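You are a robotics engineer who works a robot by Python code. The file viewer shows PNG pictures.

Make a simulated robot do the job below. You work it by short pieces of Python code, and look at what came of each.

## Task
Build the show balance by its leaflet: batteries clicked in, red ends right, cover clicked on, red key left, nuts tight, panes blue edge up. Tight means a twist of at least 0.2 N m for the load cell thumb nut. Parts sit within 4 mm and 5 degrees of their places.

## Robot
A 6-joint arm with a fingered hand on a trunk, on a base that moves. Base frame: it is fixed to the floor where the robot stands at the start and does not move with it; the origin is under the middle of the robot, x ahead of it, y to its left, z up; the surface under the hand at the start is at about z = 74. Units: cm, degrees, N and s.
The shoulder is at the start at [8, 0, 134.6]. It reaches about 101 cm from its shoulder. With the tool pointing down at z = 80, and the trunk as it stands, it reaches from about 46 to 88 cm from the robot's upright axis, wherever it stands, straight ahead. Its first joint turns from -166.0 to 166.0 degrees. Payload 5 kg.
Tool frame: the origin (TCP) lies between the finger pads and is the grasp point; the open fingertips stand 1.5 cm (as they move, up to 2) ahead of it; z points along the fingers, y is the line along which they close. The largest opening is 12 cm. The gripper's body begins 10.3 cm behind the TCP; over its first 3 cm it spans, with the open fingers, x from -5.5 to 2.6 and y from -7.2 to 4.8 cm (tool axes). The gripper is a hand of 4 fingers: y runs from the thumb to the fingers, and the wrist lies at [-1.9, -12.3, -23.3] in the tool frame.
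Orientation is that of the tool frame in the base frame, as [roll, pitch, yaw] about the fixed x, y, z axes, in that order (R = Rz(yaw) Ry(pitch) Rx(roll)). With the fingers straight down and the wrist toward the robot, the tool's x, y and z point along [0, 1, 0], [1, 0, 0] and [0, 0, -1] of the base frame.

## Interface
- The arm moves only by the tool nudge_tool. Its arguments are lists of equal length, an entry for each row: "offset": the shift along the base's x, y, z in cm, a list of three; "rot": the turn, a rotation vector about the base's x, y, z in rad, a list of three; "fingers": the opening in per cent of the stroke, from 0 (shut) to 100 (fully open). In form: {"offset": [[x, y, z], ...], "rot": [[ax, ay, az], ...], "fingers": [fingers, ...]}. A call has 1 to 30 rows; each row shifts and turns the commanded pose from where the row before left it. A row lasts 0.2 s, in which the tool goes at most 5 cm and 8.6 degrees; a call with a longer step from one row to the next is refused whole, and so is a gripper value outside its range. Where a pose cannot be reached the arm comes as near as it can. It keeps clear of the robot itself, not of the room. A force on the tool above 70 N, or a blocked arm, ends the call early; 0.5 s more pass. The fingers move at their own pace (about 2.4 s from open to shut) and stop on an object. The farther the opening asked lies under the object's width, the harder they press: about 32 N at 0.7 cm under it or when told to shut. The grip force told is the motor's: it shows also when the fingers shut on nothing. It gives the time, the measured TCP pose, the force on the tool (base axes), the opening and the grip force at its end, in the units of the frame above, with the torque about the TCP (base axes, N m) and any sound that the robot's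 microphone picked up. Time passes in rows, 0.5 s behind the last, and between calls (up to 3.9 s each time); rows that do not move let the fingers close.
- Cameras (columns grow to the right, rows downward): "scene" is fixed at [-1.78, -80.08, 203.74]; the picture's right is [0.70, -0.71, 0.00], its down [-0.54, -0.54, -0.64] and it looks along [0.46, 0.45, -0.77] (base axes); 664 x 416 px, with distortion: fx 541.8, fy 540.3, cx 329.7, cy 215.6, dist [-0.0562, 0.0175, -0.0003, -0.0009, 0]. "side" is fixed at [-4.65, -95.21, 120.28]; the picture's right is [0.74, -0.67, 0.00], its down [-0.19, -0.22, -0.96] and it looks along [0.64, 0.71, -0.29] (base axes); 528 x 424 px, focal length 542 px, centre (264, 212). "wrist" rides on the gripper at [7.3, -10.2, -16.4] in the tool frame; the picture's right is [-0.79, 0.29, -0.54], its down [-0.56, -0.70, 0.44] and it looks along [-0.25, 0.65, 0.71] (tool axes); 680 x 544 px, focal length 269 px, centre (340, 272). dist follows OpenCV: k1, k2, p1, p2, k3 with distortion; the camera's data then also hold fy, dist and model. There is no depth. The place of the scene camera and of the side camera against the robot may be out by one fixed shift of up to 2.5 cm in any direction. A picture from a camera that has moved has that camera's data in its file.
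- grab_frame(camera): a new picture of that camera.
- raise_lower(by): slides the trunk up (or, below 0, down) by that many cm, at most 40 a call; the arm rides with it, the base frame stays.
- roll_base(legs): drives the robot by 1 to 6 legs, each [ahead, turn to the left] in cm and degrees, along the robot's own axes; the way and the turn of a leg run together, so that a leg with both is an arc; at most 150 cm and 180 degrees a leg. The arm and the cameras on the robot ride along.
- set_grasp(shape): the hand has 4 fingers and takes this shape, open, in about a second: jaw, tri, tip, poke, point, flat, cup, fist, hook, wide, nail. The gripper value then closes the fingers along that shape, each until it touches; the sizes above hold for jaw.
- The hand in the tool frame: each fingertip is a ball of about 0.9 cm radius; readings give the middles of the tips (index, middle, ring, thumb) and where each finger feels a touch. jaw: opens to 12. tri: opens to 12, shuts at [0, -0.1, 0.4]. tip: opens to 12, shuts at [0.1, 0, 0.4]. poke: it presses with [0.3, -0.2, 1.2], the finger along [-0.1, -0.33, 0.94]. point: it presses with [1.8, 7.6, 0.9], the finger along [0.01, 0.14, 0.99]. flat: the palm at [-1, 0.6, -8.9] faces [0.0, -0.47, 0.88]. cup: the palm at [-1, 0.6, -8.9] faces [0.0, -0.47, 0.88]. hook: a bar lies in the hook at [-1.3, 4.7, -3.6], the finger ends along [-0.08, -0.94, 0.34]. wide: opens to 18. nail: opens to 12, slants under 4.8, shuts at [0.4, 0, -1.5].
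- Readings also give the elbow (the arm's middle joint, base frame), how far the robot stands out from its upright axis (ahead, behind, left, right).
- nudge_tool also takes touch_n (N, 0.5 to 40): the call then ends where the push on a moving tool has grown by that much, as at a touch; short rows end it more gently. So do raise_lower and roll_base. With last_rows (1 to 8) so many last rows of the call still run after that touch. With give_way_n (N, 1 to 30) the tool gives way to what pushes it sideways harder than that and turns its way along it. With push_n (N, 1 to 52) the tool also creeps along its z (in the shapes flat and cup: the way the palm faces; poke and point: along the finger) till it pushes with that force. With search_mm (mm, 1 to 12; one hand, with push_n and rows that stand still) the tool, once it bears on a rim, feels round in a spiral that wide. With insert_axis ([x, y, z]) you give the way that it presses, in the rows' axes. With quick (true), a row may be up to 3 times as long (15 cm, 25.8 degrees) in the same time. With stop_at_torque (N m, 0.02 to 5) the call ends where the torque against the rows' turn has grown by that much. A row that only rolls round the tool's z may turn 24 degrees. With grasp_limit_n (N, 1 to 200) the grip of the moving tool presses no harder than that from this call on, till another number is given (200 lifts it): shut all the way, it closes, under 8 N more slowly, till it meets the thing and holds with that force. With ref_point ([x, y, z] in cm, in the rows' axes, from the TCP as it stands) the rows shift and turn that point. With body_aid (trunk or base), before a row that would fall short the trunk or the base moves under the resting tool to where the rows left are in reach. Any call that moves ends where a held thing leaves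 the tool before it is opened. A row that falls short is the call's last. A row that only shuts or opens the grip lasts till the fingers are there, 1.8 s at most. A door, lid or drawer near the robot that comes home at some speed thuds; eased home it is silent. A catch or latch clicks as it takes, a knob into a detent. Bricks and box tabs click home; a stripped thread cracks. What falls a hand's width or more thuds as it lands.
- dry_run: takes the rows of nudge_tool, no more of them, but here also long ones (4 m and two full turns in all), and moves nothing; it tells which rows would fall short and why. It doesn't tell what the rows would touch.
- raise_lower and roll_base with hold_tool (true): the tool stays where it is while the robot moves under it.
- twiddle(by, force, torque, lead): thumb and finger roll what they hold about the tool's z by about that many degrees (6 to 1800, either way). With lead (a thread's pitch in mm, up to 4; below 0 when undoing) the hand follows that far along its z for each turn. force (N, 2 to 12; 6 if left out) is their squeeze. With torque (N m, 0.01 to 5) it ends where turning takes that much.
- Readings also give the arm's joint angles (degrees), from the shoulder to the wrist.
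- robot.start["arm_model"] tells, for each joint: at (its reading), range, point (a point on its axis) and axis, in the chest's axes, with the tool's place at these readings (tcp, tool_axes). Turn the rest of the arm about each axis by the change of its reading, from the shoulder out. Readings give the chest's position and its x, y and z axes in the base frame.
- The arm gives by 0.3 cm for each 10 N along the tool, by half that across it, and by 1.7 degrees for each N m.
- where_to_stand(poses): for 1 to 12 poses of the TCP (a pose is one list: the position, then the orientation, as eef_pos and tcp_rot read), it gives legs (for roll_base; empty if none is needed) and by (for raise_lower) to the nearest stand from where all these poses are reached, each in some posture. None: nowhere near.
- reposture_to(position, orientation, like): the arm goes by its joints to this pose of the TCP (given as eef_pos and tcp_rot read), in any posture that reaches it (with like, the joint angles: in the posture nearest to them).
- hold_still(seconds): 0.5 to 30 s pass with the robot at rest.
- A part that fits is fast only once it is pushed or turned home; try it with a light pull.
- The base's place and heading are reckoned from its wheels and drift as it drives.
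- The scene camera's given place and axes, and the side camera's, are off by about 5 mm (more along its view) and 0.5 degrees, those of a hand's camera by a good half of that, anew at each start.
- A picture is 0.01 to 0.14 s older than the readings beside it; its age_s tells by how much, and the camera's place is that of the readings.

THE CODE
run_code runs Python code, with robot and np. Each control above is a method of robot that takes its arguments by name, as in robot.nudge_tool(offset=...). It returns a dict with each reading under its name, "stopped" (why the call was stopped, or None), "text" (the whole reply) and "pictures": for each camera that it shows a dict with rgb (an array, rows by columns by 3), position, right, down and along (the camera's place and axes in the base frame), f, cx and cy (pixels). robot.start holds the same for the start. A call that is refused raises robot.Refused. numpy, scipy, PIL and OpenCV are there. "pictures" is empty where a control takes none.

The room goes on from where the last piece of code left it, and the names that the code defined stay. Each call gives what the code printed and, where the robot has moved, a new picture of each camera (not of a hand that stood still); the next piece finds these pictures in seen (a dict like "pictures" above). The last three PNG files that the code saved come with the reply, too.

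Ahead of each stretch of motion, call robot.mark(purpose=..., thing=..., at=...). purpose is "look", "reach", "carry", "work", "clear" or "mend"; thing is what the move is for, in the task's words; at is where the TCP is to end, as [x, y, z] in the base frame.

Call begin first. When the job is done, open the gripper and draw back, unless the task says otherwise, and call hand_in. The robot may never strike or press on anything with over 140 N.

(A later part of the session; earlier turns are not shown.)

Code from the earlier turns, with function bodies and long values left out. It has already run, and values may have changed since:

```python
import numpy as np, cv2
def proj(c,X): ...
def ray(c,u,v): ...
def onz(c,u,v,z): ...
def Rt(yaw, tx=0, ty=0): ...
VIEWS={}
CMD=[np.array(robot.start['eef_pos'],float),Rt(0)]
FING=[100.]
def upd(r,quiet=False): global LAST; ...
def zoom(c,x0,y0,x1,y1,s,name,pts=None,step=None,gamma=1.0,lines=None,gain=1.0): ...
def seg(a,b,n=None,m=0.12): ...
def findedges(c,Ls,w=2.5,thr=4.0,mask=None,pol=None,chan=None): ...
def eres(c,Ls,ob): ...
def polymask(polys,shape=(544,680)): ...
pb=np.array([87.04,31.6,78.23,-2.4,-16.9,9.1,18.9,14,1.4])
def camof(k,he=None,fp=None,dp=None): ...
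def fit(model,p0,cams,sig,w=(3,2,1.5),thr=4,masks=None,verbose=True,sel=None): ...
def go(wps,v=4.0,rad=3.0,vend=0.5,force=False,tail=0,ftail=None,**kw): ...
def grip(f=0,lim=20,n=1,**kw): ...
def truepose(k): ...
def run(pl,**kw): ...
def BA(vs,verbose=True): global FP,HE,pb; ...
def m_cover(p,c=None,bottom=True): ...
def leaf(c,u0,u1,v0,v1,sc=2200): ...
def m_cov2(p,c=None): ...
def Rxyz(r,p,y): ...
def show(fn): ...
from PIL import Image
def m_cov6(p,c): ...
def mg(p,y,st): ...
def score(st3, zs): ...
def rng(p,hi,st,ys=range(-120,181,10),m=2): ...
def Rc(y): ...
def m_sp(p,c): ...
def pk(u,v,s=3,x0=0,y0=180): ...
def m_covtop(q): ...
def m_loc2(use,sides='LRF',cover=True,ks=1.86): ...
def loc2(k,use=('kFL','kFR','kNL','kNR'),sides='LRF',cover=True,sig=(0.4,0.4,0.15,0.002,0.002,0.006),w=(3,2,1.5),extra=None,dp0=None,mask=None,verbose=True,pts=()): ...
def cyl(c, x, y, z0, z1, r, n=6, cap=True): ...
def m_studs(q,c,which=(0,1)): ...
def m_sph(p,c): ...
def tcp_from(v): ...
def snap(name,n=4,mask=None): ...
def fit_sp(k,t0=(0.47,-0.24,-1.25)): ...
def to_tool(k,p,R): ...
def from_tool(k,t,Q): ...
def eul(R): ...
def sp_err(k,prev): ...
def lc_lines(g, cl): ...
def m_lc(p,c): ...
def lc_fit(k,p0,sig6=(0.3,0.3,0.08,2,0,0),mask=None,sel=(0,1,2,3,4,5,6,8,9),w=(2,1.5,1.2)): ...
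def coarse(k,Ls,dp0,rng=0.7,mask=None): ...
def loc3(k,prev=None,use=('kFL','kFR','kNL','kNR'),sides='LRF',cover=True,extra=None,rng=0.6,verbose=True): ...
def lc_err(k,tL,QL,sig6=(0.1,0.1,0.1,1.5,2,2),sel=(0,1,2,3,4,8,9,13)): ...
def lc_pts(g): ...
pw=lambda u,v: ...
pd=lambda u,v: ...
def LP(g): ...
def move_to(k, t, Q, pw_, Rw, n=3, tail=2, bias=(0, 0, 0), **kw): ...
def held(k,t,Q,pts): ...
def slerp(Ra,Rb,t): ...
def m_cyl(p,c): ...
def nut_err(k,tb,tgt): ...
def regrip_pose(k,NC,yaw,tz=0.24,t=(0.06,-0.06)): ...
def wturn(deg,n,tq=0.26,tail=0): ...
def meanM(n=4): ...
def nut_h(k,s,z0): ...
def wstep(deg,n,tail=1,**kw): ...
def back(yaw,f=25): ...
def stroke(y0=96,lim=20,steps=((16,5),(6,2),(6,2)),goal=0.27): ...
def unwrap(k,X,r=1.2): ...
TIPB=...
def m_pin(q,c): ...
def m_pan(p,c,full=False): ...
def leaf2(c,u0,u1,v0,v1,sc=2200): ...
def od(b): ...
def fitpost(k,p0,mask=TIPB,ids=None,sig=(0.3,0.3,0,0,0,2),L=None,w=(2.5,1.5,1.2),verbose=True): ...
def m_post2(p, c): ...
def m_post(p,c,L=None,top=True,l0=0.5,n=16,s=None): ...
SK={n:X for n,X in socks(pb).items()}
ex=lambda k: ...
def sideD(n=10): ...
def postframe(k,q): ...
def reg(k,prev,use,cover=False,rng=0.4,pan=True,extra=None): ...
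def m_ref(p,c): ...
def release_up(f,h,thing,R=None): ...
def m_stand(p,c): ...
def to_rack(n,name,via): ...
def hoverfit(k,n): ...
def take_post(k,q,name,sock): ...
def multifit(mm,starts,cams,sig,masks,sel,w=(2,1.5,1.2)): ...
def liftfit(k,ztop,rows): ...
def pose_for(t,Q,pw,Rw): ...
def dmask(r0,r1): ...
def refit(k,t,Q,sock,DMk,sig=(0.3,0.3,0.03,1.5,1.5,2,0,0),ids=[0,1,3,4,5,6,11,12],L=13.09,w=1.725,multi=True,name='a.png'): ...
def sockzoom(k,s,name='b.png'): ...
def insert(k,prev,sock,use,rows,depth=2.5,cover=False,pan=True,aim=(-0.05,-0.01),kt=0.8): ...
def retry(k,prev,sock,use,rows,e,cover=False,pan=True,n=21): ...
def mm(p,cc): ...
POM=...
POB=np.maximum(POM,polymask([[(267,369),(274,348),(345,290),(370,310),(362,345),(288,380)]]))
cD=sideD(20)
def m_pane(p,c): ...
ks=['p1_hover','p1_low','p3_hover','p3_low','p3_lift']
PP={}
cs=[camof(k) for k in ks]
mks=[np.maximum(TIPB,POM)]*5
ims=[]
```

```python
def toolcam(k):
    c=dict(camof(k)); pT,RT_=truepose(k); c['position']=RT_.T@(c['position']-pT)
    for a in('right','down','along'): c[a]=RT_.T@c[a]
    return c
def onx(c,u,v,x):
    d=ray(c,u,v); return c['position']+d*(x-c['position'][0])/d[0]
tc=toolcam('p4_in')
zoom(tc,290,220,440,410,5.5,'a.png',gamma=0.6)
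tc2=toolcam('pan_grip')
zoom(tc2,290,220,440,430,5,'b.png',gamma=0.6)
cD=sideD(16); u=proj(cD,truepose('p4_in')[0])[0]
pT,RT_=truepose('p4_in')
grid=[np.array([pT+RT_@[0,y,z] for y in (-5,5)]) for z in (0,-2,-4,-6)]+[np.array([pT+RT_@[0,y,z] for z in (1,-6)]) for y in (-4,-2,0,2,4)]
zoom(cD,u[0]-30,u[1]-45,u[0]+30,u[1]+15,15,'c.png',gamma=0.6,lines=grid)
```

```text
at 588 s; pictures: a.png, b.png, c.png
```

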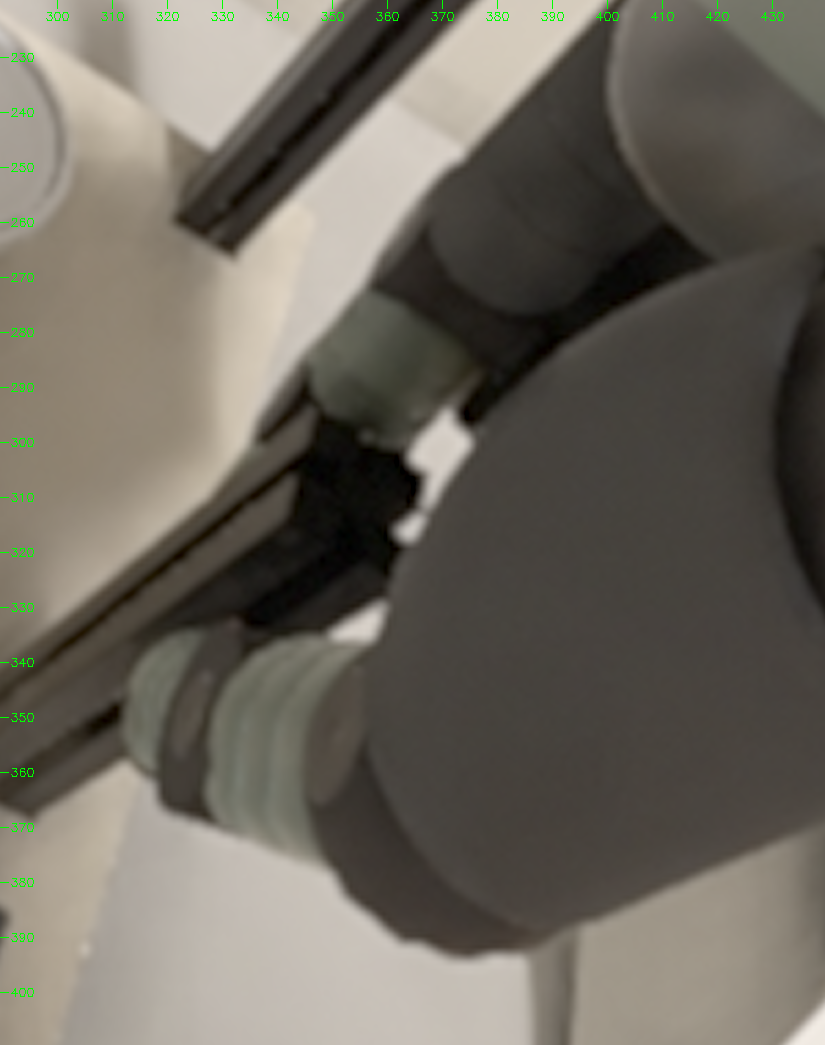

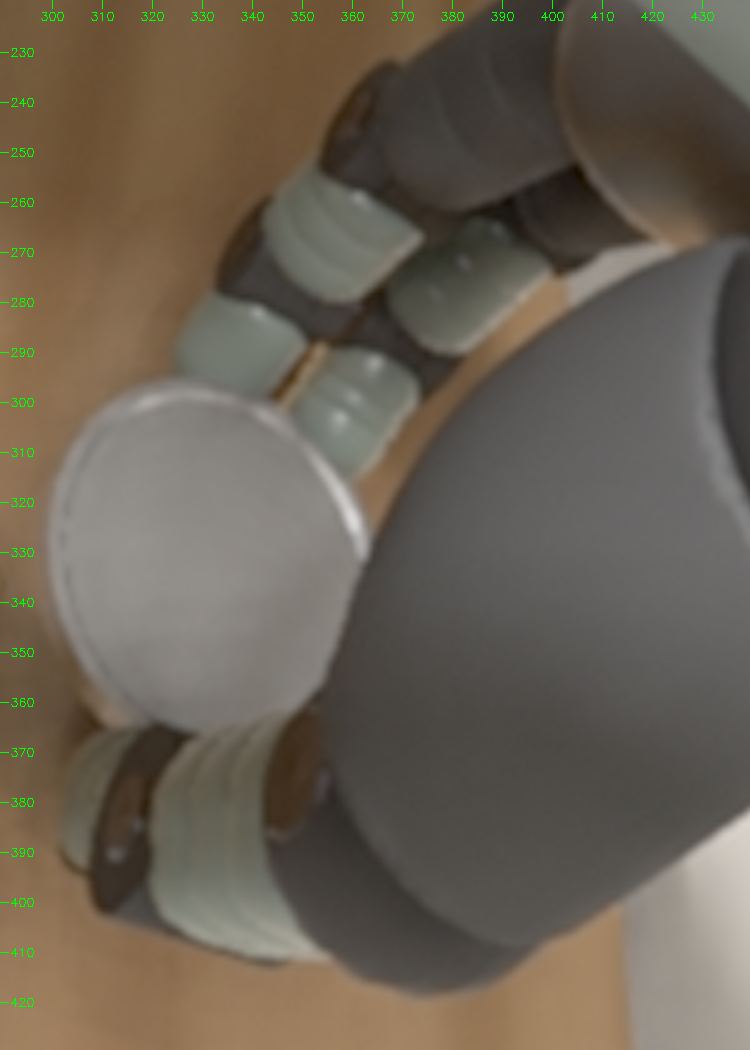

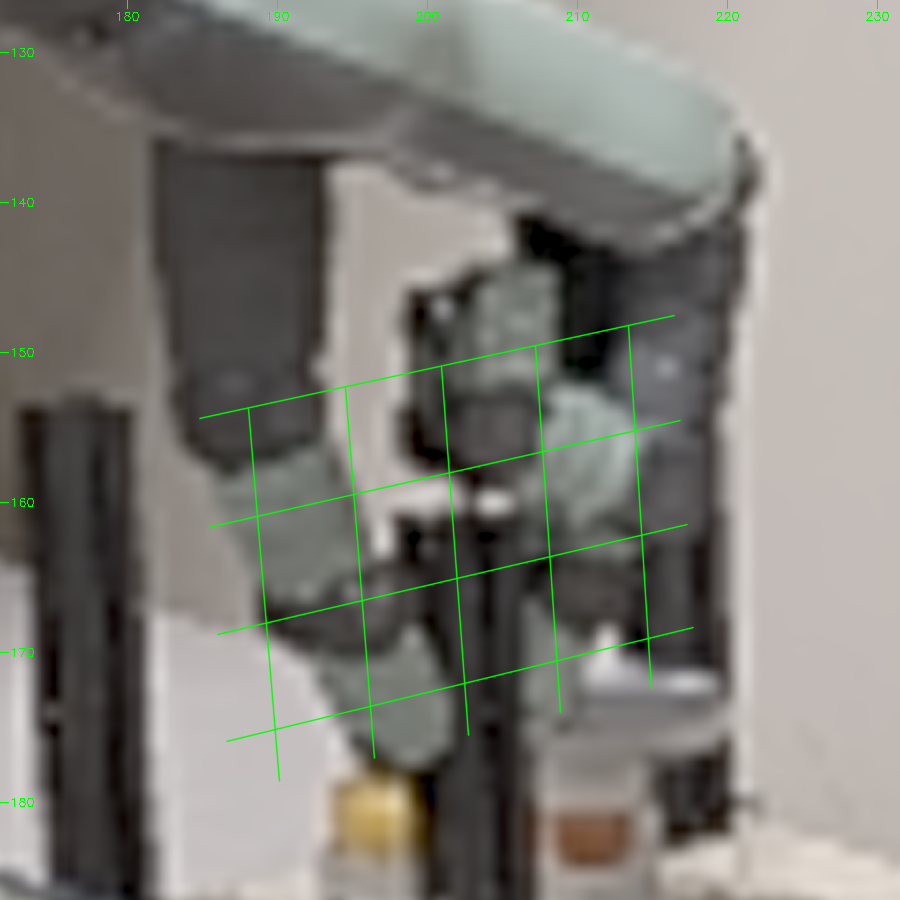

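```python
PD=[13.05,10.8,0.25,1.07]
ks=['p1_hover','p1_low','p3_hover','p3_low','p3_lift','p2_hover','p2_low','p4_hover','p4_low','p4_lift']
cs=[camof(k) for k in ks]; MK=np.maximum(np.maximum(TIPB,POB),polymask([[(305,350),(360,340),(420,400),(380,412),(310,398)]])); mks=[MK]*len(ks)
for n,p0 in (('4',[66.5,-56.75,85.65,0,0,-2.2]),('3',[62.58,-56.6,85.65,0,1.0,-2.2]),('2',[58.05,-56.45,85.65,0,-1,-2.2]),('1',[54.4,-56.3,85.65,0,0,-2.2])):
    st=[np.r_[p0[0]+dx,p0[1:4],ry,p0[5],PD] for dx in (-0.3,0,0.3) for ry in (-1.2,1.2)]
    PP[n]=multifit(m_pane,st,cs,[0.3,0.2,0,0,1,0.5,0,0,0,0],mks,[[0,2,3,5,6,7,9,11]]*len(ks))
ims=[]
for k in ('p3_lift','p2_low'):
    c=camof(k); ims.append(zoom(c,290,360,560,544,3.5,None,gamma=0.8,lines=sum([m_pane(PP[n],c) for n in PP],[])))
Image.fromarray(np.vstack(ims)).save('a.png')
cD=sideD(16); cD['cy']-=1.3; cD['cx']-=0.8
zoom(cD,345,250,505,405,6.5,'b.png',gamma=0.8,lines=sum([m_pane(PP[n],cD) for n in PP],[]))
```

```text
best score 74.3
fit [ 66.516 -56.58   85.65    0.      1.817  -2.263  13.05   10.8     0.25
   1.07 ] sd [0.012 0.048 0.    0.    0.145 0.183 0.    0.    0.    0.   ] n [52, 4, 23, 7, 21, 0, 0, 0, 0, 0] med [0.05, 0.16, 0.5, 0.13, 0.52, None, None, None, None, None]
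best score 213.3
fit [ 62.562 -56.564  85.65    0.      1.721  -2.225  13.05   10.8     0.25
   1.07 ] sd [0.004 0.014 0.    0.    0.067 0.035 0.    0.    0.    0.   ] n [88, 57, 76, 64, 77, 2, 0, 0, 0, 0] med [0.25, 0.26, 0.43, 0.23, 0.52, 0.45, None, None, None, None]
best score 270.7
fit [ 58.035 -56.41   85.65    0.     -1.173  -2.181  13.05   10.8     0.25
   1.07 ] sd [0.003 0.008 0.    0.    0.048 0.026 0.    0.    0.    0.   ] n [77, 53, 91, 77, 79, 45, 4, 24, 7, 27] med [0.13, 0.52, 0.53, 0.3, 0.61, 0.35, 0.51, 0.15, 0.37, 0.37]
best score 263.2
fit [ 54.572 -56.273  85.65    0.      1.552  -2.109  13.05   10.8     0.25
   1.07 ] sd [0.003 0.01  0.    0.    0.042 0.025 0.    0.    0.    0.   ] n [14, 8, 32, 18, 29, 90, 55, 76, 61, 79] med [0.51, 0.51, 0.49, 0.32, 0.73, 0.32, 0.3, 0.17, 0.59, 0.32]
at 588 s; pictures: a.png, b.png
```

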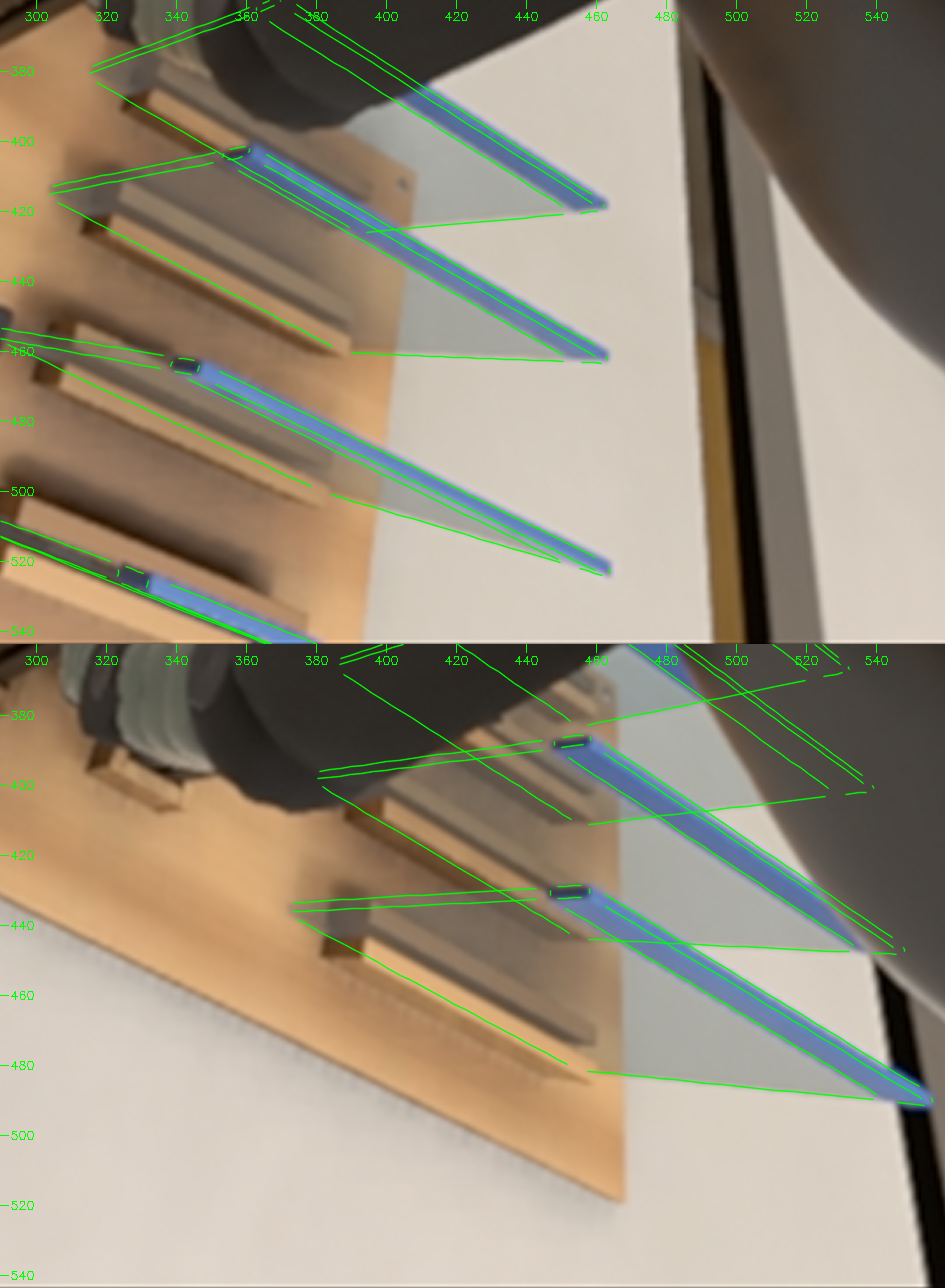

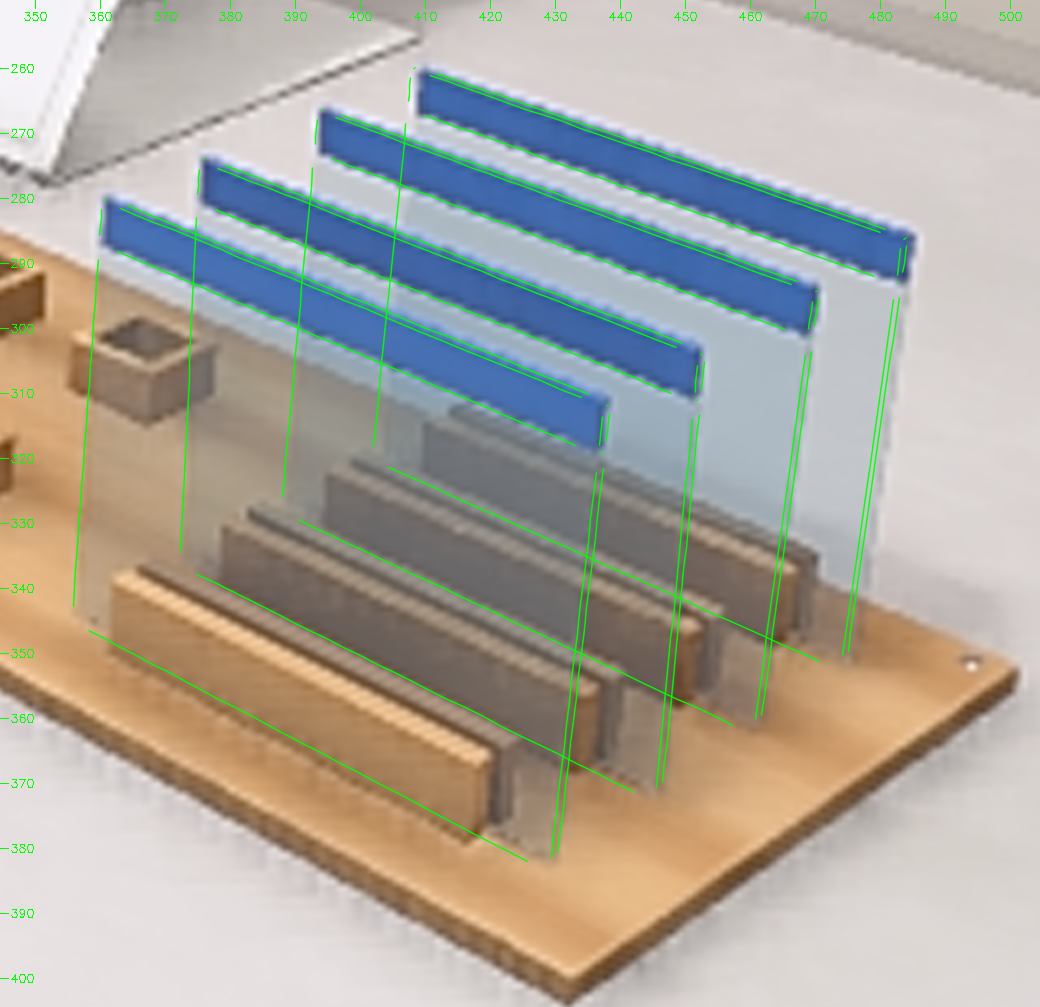

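```python
r=release_up(30,6.6,'fourth post',Rt(-3.0))
snap('p4_done',mask=TIPB)
robot.mark(purpose='reach',thing='first pane',at=[66.6,-56.7,84.3])
r=upd(robot.set_grasp(shape='tri')); FING[0]=100
PANE={'4':[66.52,-56.72],'3':[62.56,-56.56],'2':[58.04,-56.41],'1':[54.57,-56.27]}
x,y=PANE['4']
r=go([(np.array([70,8,94.0]),Rt(-2.5),70),(np.array([x,y+14,91.5]),Rt(-2.2),9),(np.array([x+0.1,y,88.2]),Rt(-2.2),9)],v=4.8,rad=8,tail=3)
print(r['fingertips'])
snap('g1_hover',mask=MK); c=camof('g1_hover')
zoom(c,230,260,470,460,4.5,'a.png',gamma=0.8,lines=m_pane(np.r_[x,y,85.65,0,1.7,-2.2,PD],c))
```

```text
t 591.1 pos [79.3, 24.75, 92.56] yaw -3.3 z [ 0.002 -0.    -1.   ] F [0.3, 0.2, 0.4] M [0.0, 0.01, -0.01] w 4.08 g 0.0 stop None
   >> joints allow a turn about the tool's z of: [50.0, -120.0]
   cmd [79.38 24.6  92.57] err [-0.08  0.15 -0.01]
t 592.0 pos [79.31, 24.76, 92.59] yaw -3.3 z [ 0.002 -0.    -1.   ] F [0.1, -0.3, 0.2] M [0.02, 0.02, 0.02] w 11.46 g 0.0 stop None
rows 25 min margin 13.0 at 6; every row is in reach
t 597.2 pos [66.42, -56.65, 88.35] yaw -2.4 z [-0.002  0.005 -1.   ] F [0.0, 0.9, -0.1] M [0.0, 0.03, 0.04] w 1.09 g 0.0 stop None
   >> mean force: [0.1, -0.06, -0.09]
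   >> joints allow a turn about the tool's z of: [140.0, -20.0]
   cmd [ 66.62 -56.72  88.2 ] err [-0.2   0.07  0.15]
[[1.11, 1.56, 0.47], [-1.21, 1.56, 0.46], [-3.21, -0.83, -6.52], [0.0, -1.51, 0.27]]
at 597 s; pictures: scene, wrist, side, a.png
```

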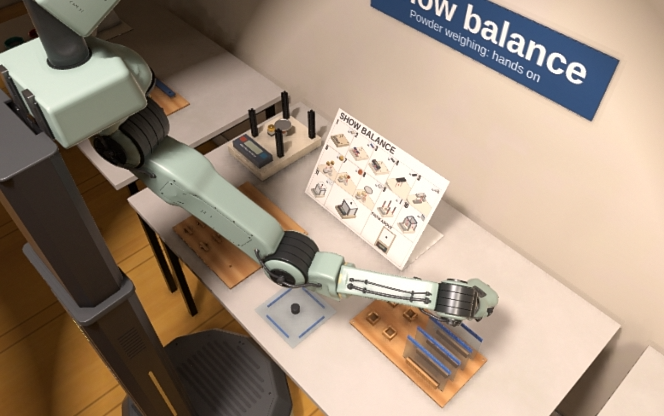

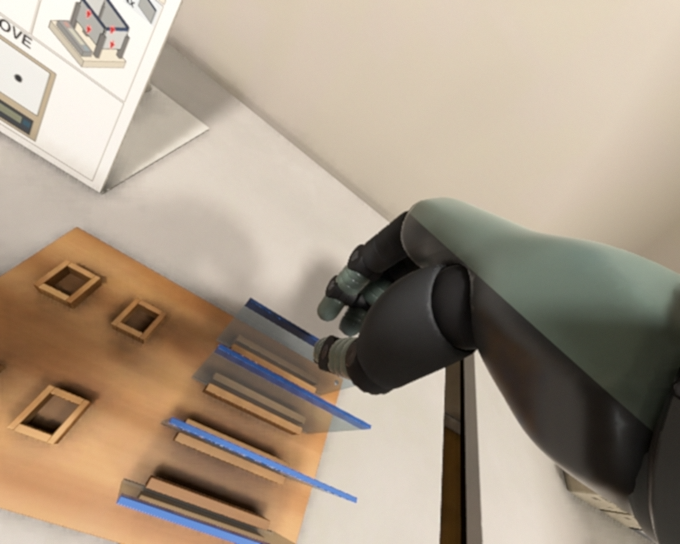

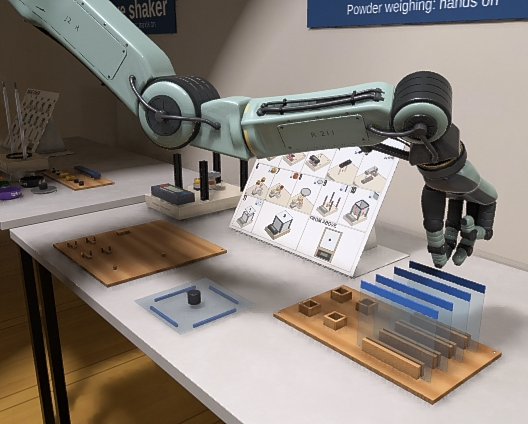

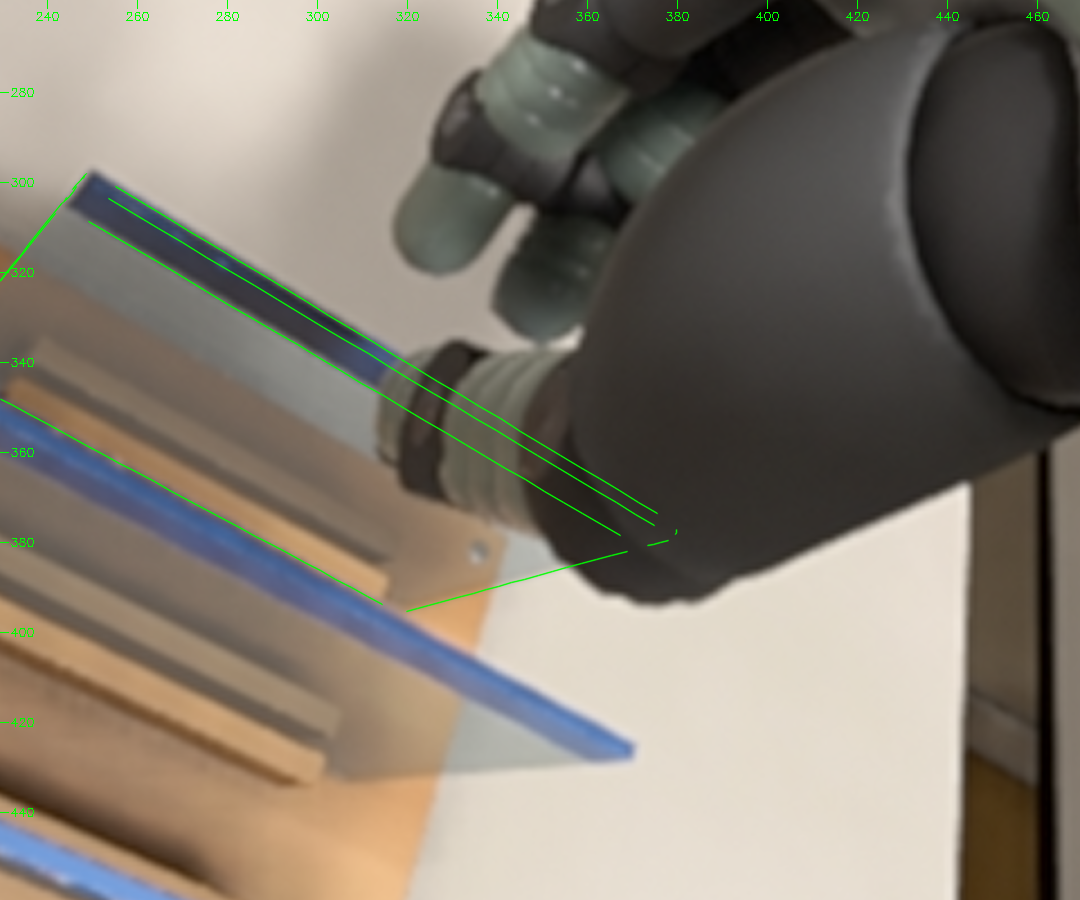

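```python
GM=polymask([[(311,345),(320,333),(358,334),(336,330),(315,318),(314,300),(345,250),(400,200),(420,190),(680,200),(680,544),(560,544),(470,420),(385,400),(340,383),(313,368)]])
GM=polymask([[(311,345),(320,333),(336,330),(315,320),(314,300),(345,250),(400,200),(420,190),(680,200),(680,544),(600,544),(530,440),(480,357),(385,399),(362,396),(345,380),(313,368)]])
VIEWS['g1_hover']['mask']=GM
cH=camof('g1_hover')
def mm(p,c):
    q=p[:10].copy()
    if c is not cH: q[:3]+=p[10+3*cs2.index(c) if False else 10+3*[id(a) for a in cs2].index(id(c)):][:3]
    return m_pane(q,c)
cs2=[camof(k) for k in ('p3_lift','p1_hover','p1_low')]
q3=fit(mm,np.r_[PP['3'][:6],PD,np.zeros(9)],[cH]+cs2,[0.3,0.3,0.3,0,1,0.5,0.2,0.3,0.05,0.1]+[0.06]*9,w=(2,1.5,1.2),thr=2.5,masks=[GM]+[MK]*3,sel=[[0,1,2,3,5,6,7,9,10,11]]*4)
q4=fit(m_pane,np.r_[66.52,-56.72,q3[2],0,1.7,-2.2,q3[6:10]],[cH],[0.3,0.3,0,0,1,0.5,0,0,0,0],w=(2,1.5,1.2),thr=2.5,masks=[GM],sel=[[0,2,3,5,6,7,9,11]])
print('in tool',to_tool('g1_hover',q4[:3],np.eye(3))[0])
zoom(cH,110,280,390,544,4,'a.png',gamma=0.8,lines=m_pane(q3,cH)+m_pane(q4,cH))
cD=sideD(20)
Ls=[]
for n in SK: 
    L_=m_stand(np.r_[SK[n]+[0,0,10.95],0,0,pb[3],1.725,0.42,0.5],cD); Ls+=L_[:2]+L_[7:]
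zoom(cD,160,138,260,210,11,'b.png',gamma=0.6,lines=Ls)
```

```text
fit [ 6.2584e+01 -5.6603e+01  8.5637e+01  0.0000e+00  1.6110e+00 -2.1620e+00
  1.3041e+01  1.0799e+01  2.9100e-01  1.0650e+00  4.2000e-02 -3.0000e-02
 -4.8000e-02 -2.8000e-02  0.0000e+00 -5.8000e-02 -4.5000e-02  3.8000e-02
  3.6000e-02] sd [0.017 0.025 0.06  0.    0.06  0.039 0.042 0.3   0.007 0.017 0.014 0.047
 0.044 0.013 0.049 0.046 0.016 0.06  0.048] n [127, 89, 101, 68] med [0.18, 0.18, 0.2, 0.15]
fit [ 66.551 -56.752  85.637   0.      1.341  -2.309  13.041  10.799   0.291
   1.065] sd [0.015 0.008 0.    0.    0.266 0.174 0.    0.    0.    0.   ] n [64] med [0.21]
in tool [-0.08549521  0.02078785  2.63303861]
at 597 s; pictures: a.png, b.png
```

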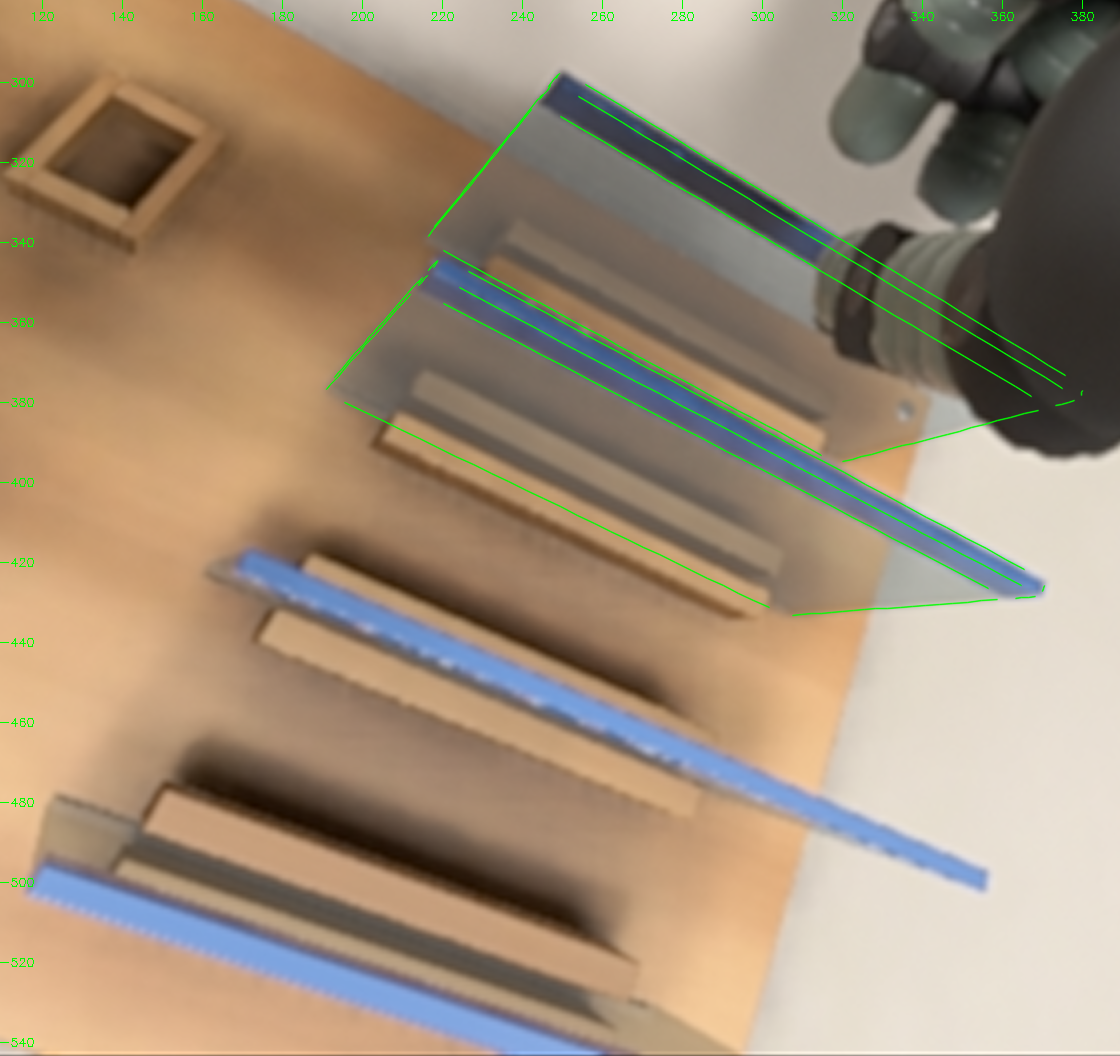

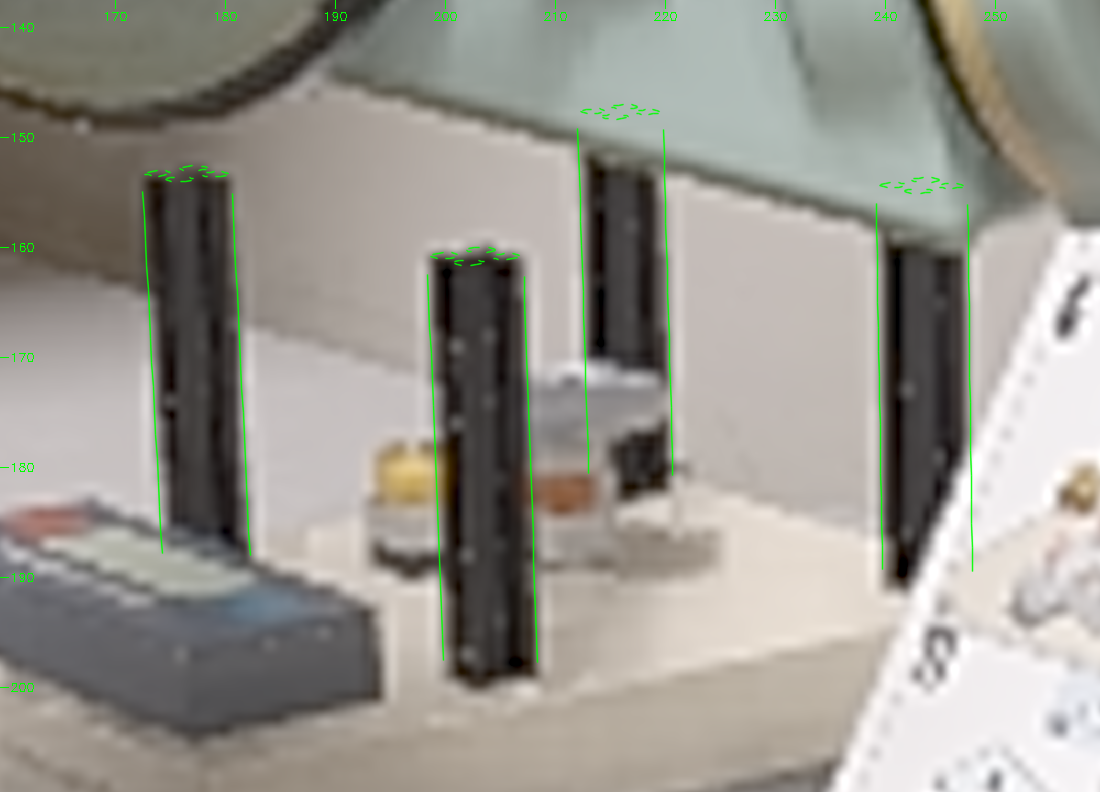

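```python
PD=[13.04,10.8,0.29,1.065]
def lower_on_pane(k,q,yoff=-0.05,depth=1.3):
    pT=truepose(k+'_hover')[0]; Rn=CMD[1]; tgt=np.r_[q[:2],85.64-depth]-Rn@[0.0,yoff,0]; d=tgt-pT; print(d.round(2))
    p0=CMD[0].copy(); f=FING[0]
    pl=[(p0+[d[0],d[1],d[2]*a],Rn,f) for a in (0.1,0.27,0.45,0.63,0.8,0.93,1,1)]
    r=run(pl,touch_n=2.5); print(r['fingertips'])
    snap(k+'_low',mask=GM); c=camof(k+'_low')
    q2=fit(m_pane,q,[c],[0.3,0.3,0,0,1,0.5,0,0,0,0],w=(3,2,1.5,1.2),thr=2.5,masks=[GM],sel=[[0,2,3,5,6,7,9,11]])
    t=to_tool(k+'_low',q2[:3],np.eye(3))[0]; print('pane top in tool',t.round(2))
    zoom(c,200,250,420,440,4.5,'a.png',gamma=0.8,lines=m_pane(q2,c))
    return r,q2,t
r,q,t=lower_on_pane('g1',q4)
```

```text
[ 0.06 -0.08 -3.93]
t 599.4 pos [66.62, -56.76, 84.38] yaw -2.4 z [-0.002  0.005 -1.   ] F [1.1, -0.6, -0.2] M [0.01, -0.01, 0.02] w 1.09 g 0.1 stop None
   >> joints allow a turn about the tool's z of: [140.0, -10.0]
   cmd [ 66.68 -56.8   84.27] err [-0.06  0.04  0.11]
[[1.11, 1.56, 0.47], [-1.21, 1.56, 0.46], [-3.21, -0.83, -6.52], [-0.03, -1.58, 0.33]]
fit [ 66.508 -56.759  85.637   0.      0.653  -2.353  13.041  10.799   0.291
   1.065] sd [0.023 0.008 0.    0.    0.379 0.263 0.    0.    0.    0.   ] n [49] med [0.2]
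pane top in tool [ 0.08 -0.11 -1.37]
at 599 s; pictures: scene, wrist, side, a.png
```

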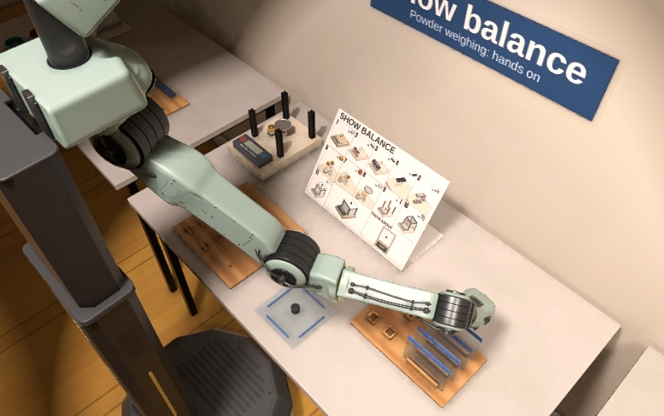

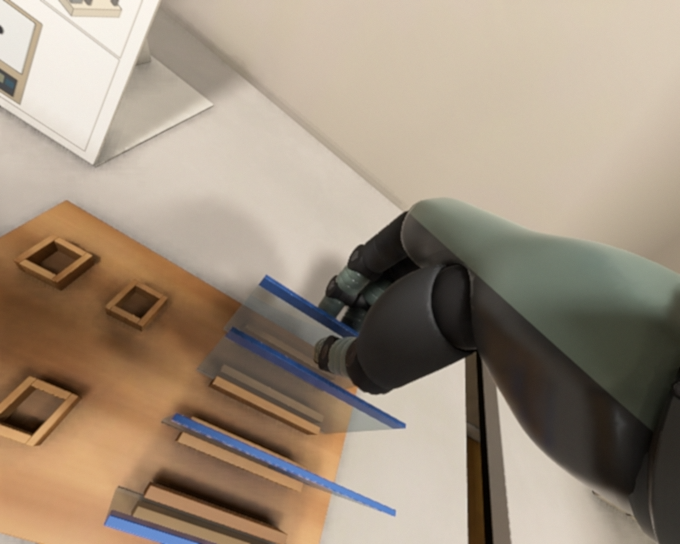

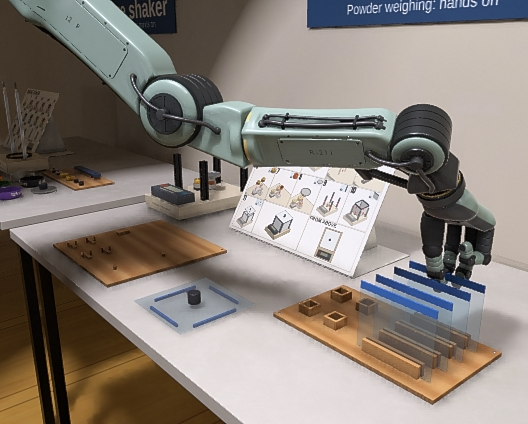

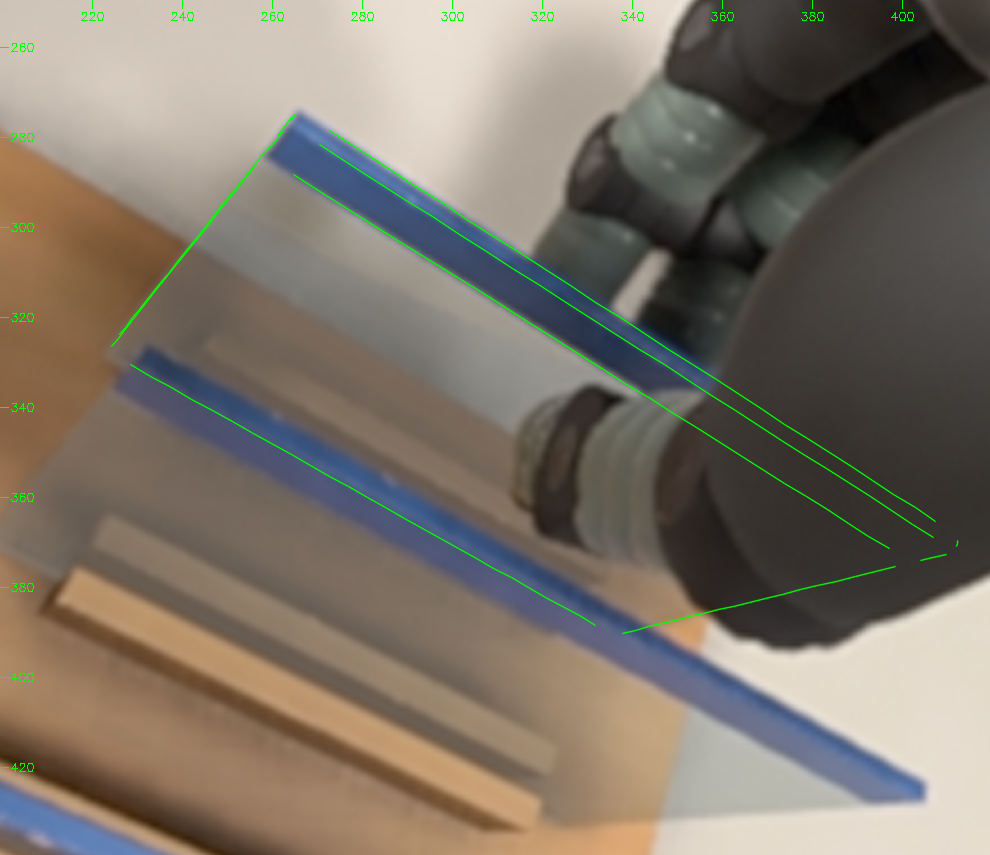

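```python
r=grip(0,12,3)
snap('g1_grip',mask=GM)
robot.mark(purpose='carry',thing='first pane into the far posts',at=[94.1,31.3,87.5])
p0=CMD[0].copy()
r=run([(p0+[0,0,z],CMD[1],0) for z in (0.3,0.8,1.5,2.3,3.1,3.8,4.2)],touch_n=6); print(r['fingertips'])
snap('g1_lift',mask=GM); c=camof('g1_lift')
pT,RT_=truepose('g1_lift')
q0=np.r_[pT+RT_@t,q[3:]]
zoom(c,200,250,420,440,4.5,'a.png',gamma=0.8,lines=m_pane(q0,c))
cD=sideD(16); cD['cy']-=1.3; cD['cx']-=0.4
zoom(cD,395,220,505,345,8,'b.png',gamma=0.8,lines=m_pane(q0,cD))
```

```text
t 601.0 pos [66.62, -56.76, 84.38] yaw -2.5 z [ 0.     0.003 -1.   ] F [0.1, 0.6, 0.6] M [-0.03, -0.04, 0.02] w 0.0 g 11.7 stop None
   >> mean force: [-0.23, -0.01, 0.07]
   >> touch: [[1.16, 0.11, 0.37], [-1.16, 0.14, 0.37], -, [0.11, -0.21, 0.33]]
   >> joints allow a turn about the tool's z of: [140.0, -10.0]
[[1.23, 0.68, 0.51], [-1.0, 0.82, 0.41], [-3.28, -0.64, -7.5], [-0.06, -0.85, 0.28]]
t 603.4 pos [66.65, -56.81, 88.3] yaw -2.5 z [-0.002  0.004 -1.   ] F [1.1, 0.5, -0.5] M [0.01, 0.02, 0.0] w 0.0 g 12.0 stop None
   >> touch: [[1.19, 0.19, 0.43], [-1.09, 0.12, 0.42], -, [0.18, -0.17, 0.34]]
   >> joints allow a turn about the tool's z of: [140.0, -20.0]
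   cmd [ 66.68 -56.8   88.47] err [-0.03 -0.01 -0.17]
[[1.23, 0.68, 0.51], [-1.0, 0.82, 0.41], [-3.37, -0.49, -7.78], [-0.06, -0.85, 0.28]]
at 603 s; pictures: scene, wrist, side, a.png, b.png
```

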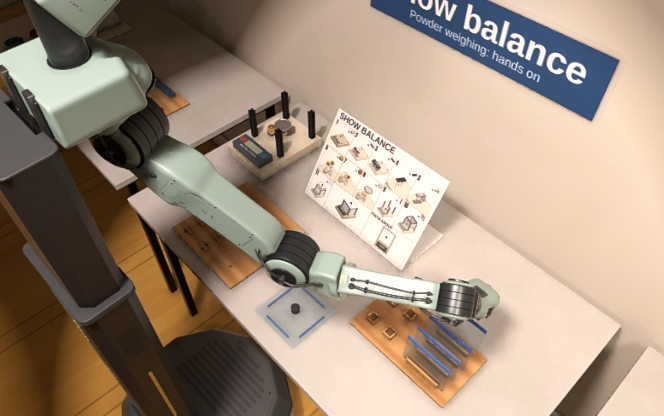

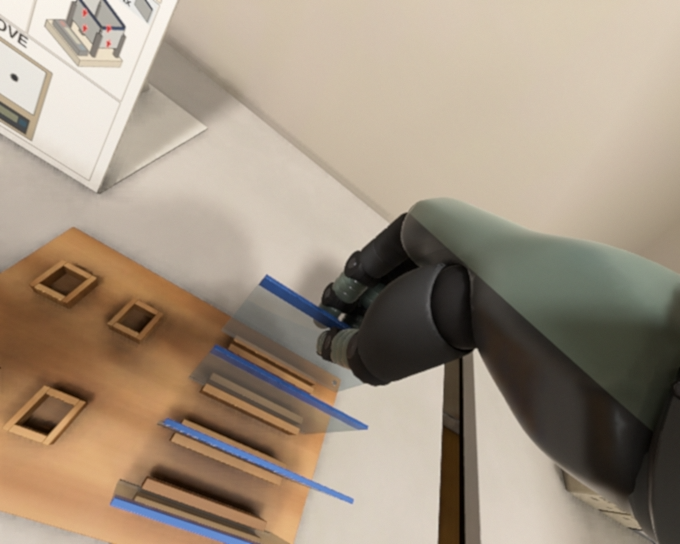

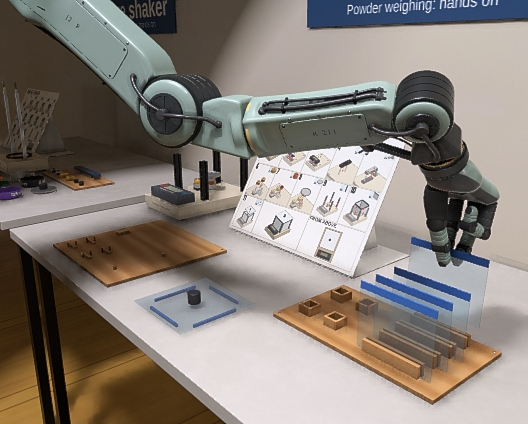

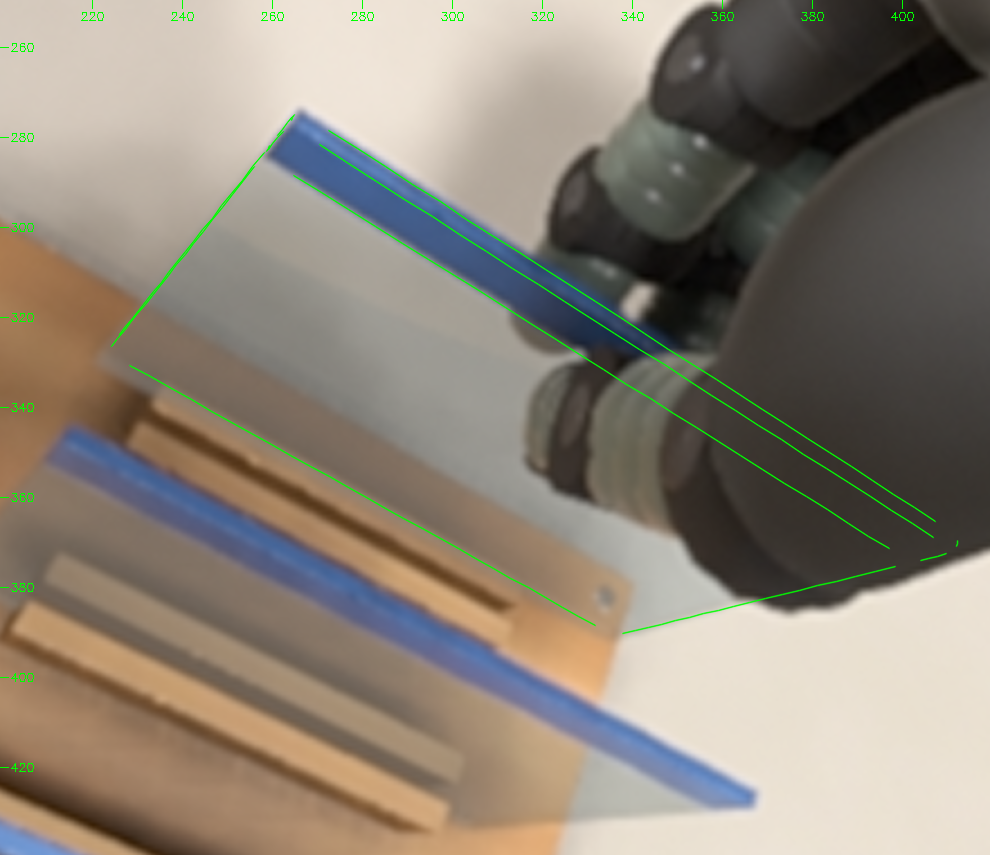

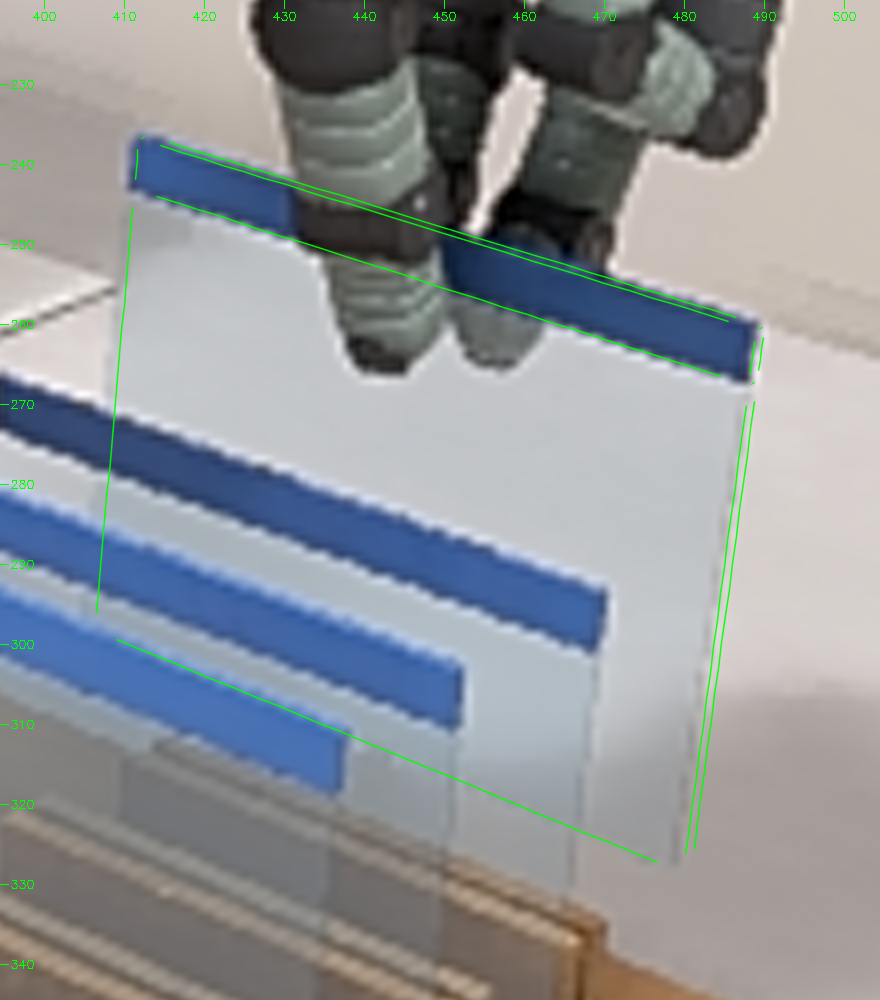

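```python
GC=polymask([[(313,346),(319,332),(311,321),(312,308),(321,295),(345,250),(400,200),(420,190),(680,200),(680,544),(600,544),(530,440),(480,357),(385,388),(362,387),(345,372),(315,358)]])
PIDN=[0,1,2,3,5,6,7,8,9,11]
def paneframe(k,q):
    R=Rxyz(*q[3:6]); return to_tool(k,q[:3]+R@[0,0,-q[7]],R)
def panefit_hand(k,t,q):
    c=camof(k); pT,RT_=truepose(k)
    st=[np.r_[pT+RT_@t,0,ry,q[5],PD] for ry in (-3,-1.5,0,1.5,3,4.5)]
    global_thr=2.0
    qq=multifit2(m_pane,st,[c],[0.15,0.15,0.05,1,1.5,1,0,0,0,0],[GC],[PIDN])
    zoom(c,200,250,420,420,4.5,'a.png',gamma=0.8,lines=m_pane(qq,c))
    tb,Qb=paneframe(k,qq); print('top',to_tool(k,qq[:3],np.eye(3))[0].round(2),'bottom',tb.round(2)); return qq,tb,Qb
def multifit2(mm,starts,cams,sig,masks,sel,w=(2,1.5,1.2),thr=1.5):
    best=None; S=np.array(sig)
    for p0 in starts:
        try: q=fit(mm,p0,cams,sig,w=w,thr=thr,masks=masks,sel=sel,verbose=False)
        except Exception as e: continue
        sc=0
        for cc,mk,s in zip(cams,masks,sel):
            o=findedges(cc,mm(q,cc),1.2,thr,mk); o=o[np.isin(o[:,4],s)]
            if len(o): sc+=np.sum(1/(1+(eres(cc,mm(q,cc),o)/0.4)**2))
        sc-=0.5*np.sum(((q-p0)[S>0]/S[S>0])**2)
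        if best is None or sc>best[0]: best=(sc,q,p0)
    print('best score %.1f'%best[0])
    return fit(mm,best[1],cams,sig,w=(1.2,),thr=thr,masks=masks,sel=sel)
snap('tmp',n=10); VIEWS['g1_lift']['f32']=VIEWS['tmp']['f32']
qq,tG,QG=panefit_hand('g1_lift',t,q)
```

```text
best score 49.3
fit [ 66.412 -56.862  90.052   0.3     0.198  -2.068  13.04   10.8     0.29
   1.065] sd [0.045 0.01  0.083 0.119 0.122 0.166 0.    0.    0.    0.   ] n [79] med [0.14]
top [ 0.09 -0.27 -1.68] bottom [ 0.11 -0.29  9.12]
at 603 s; pictures: a.png
```

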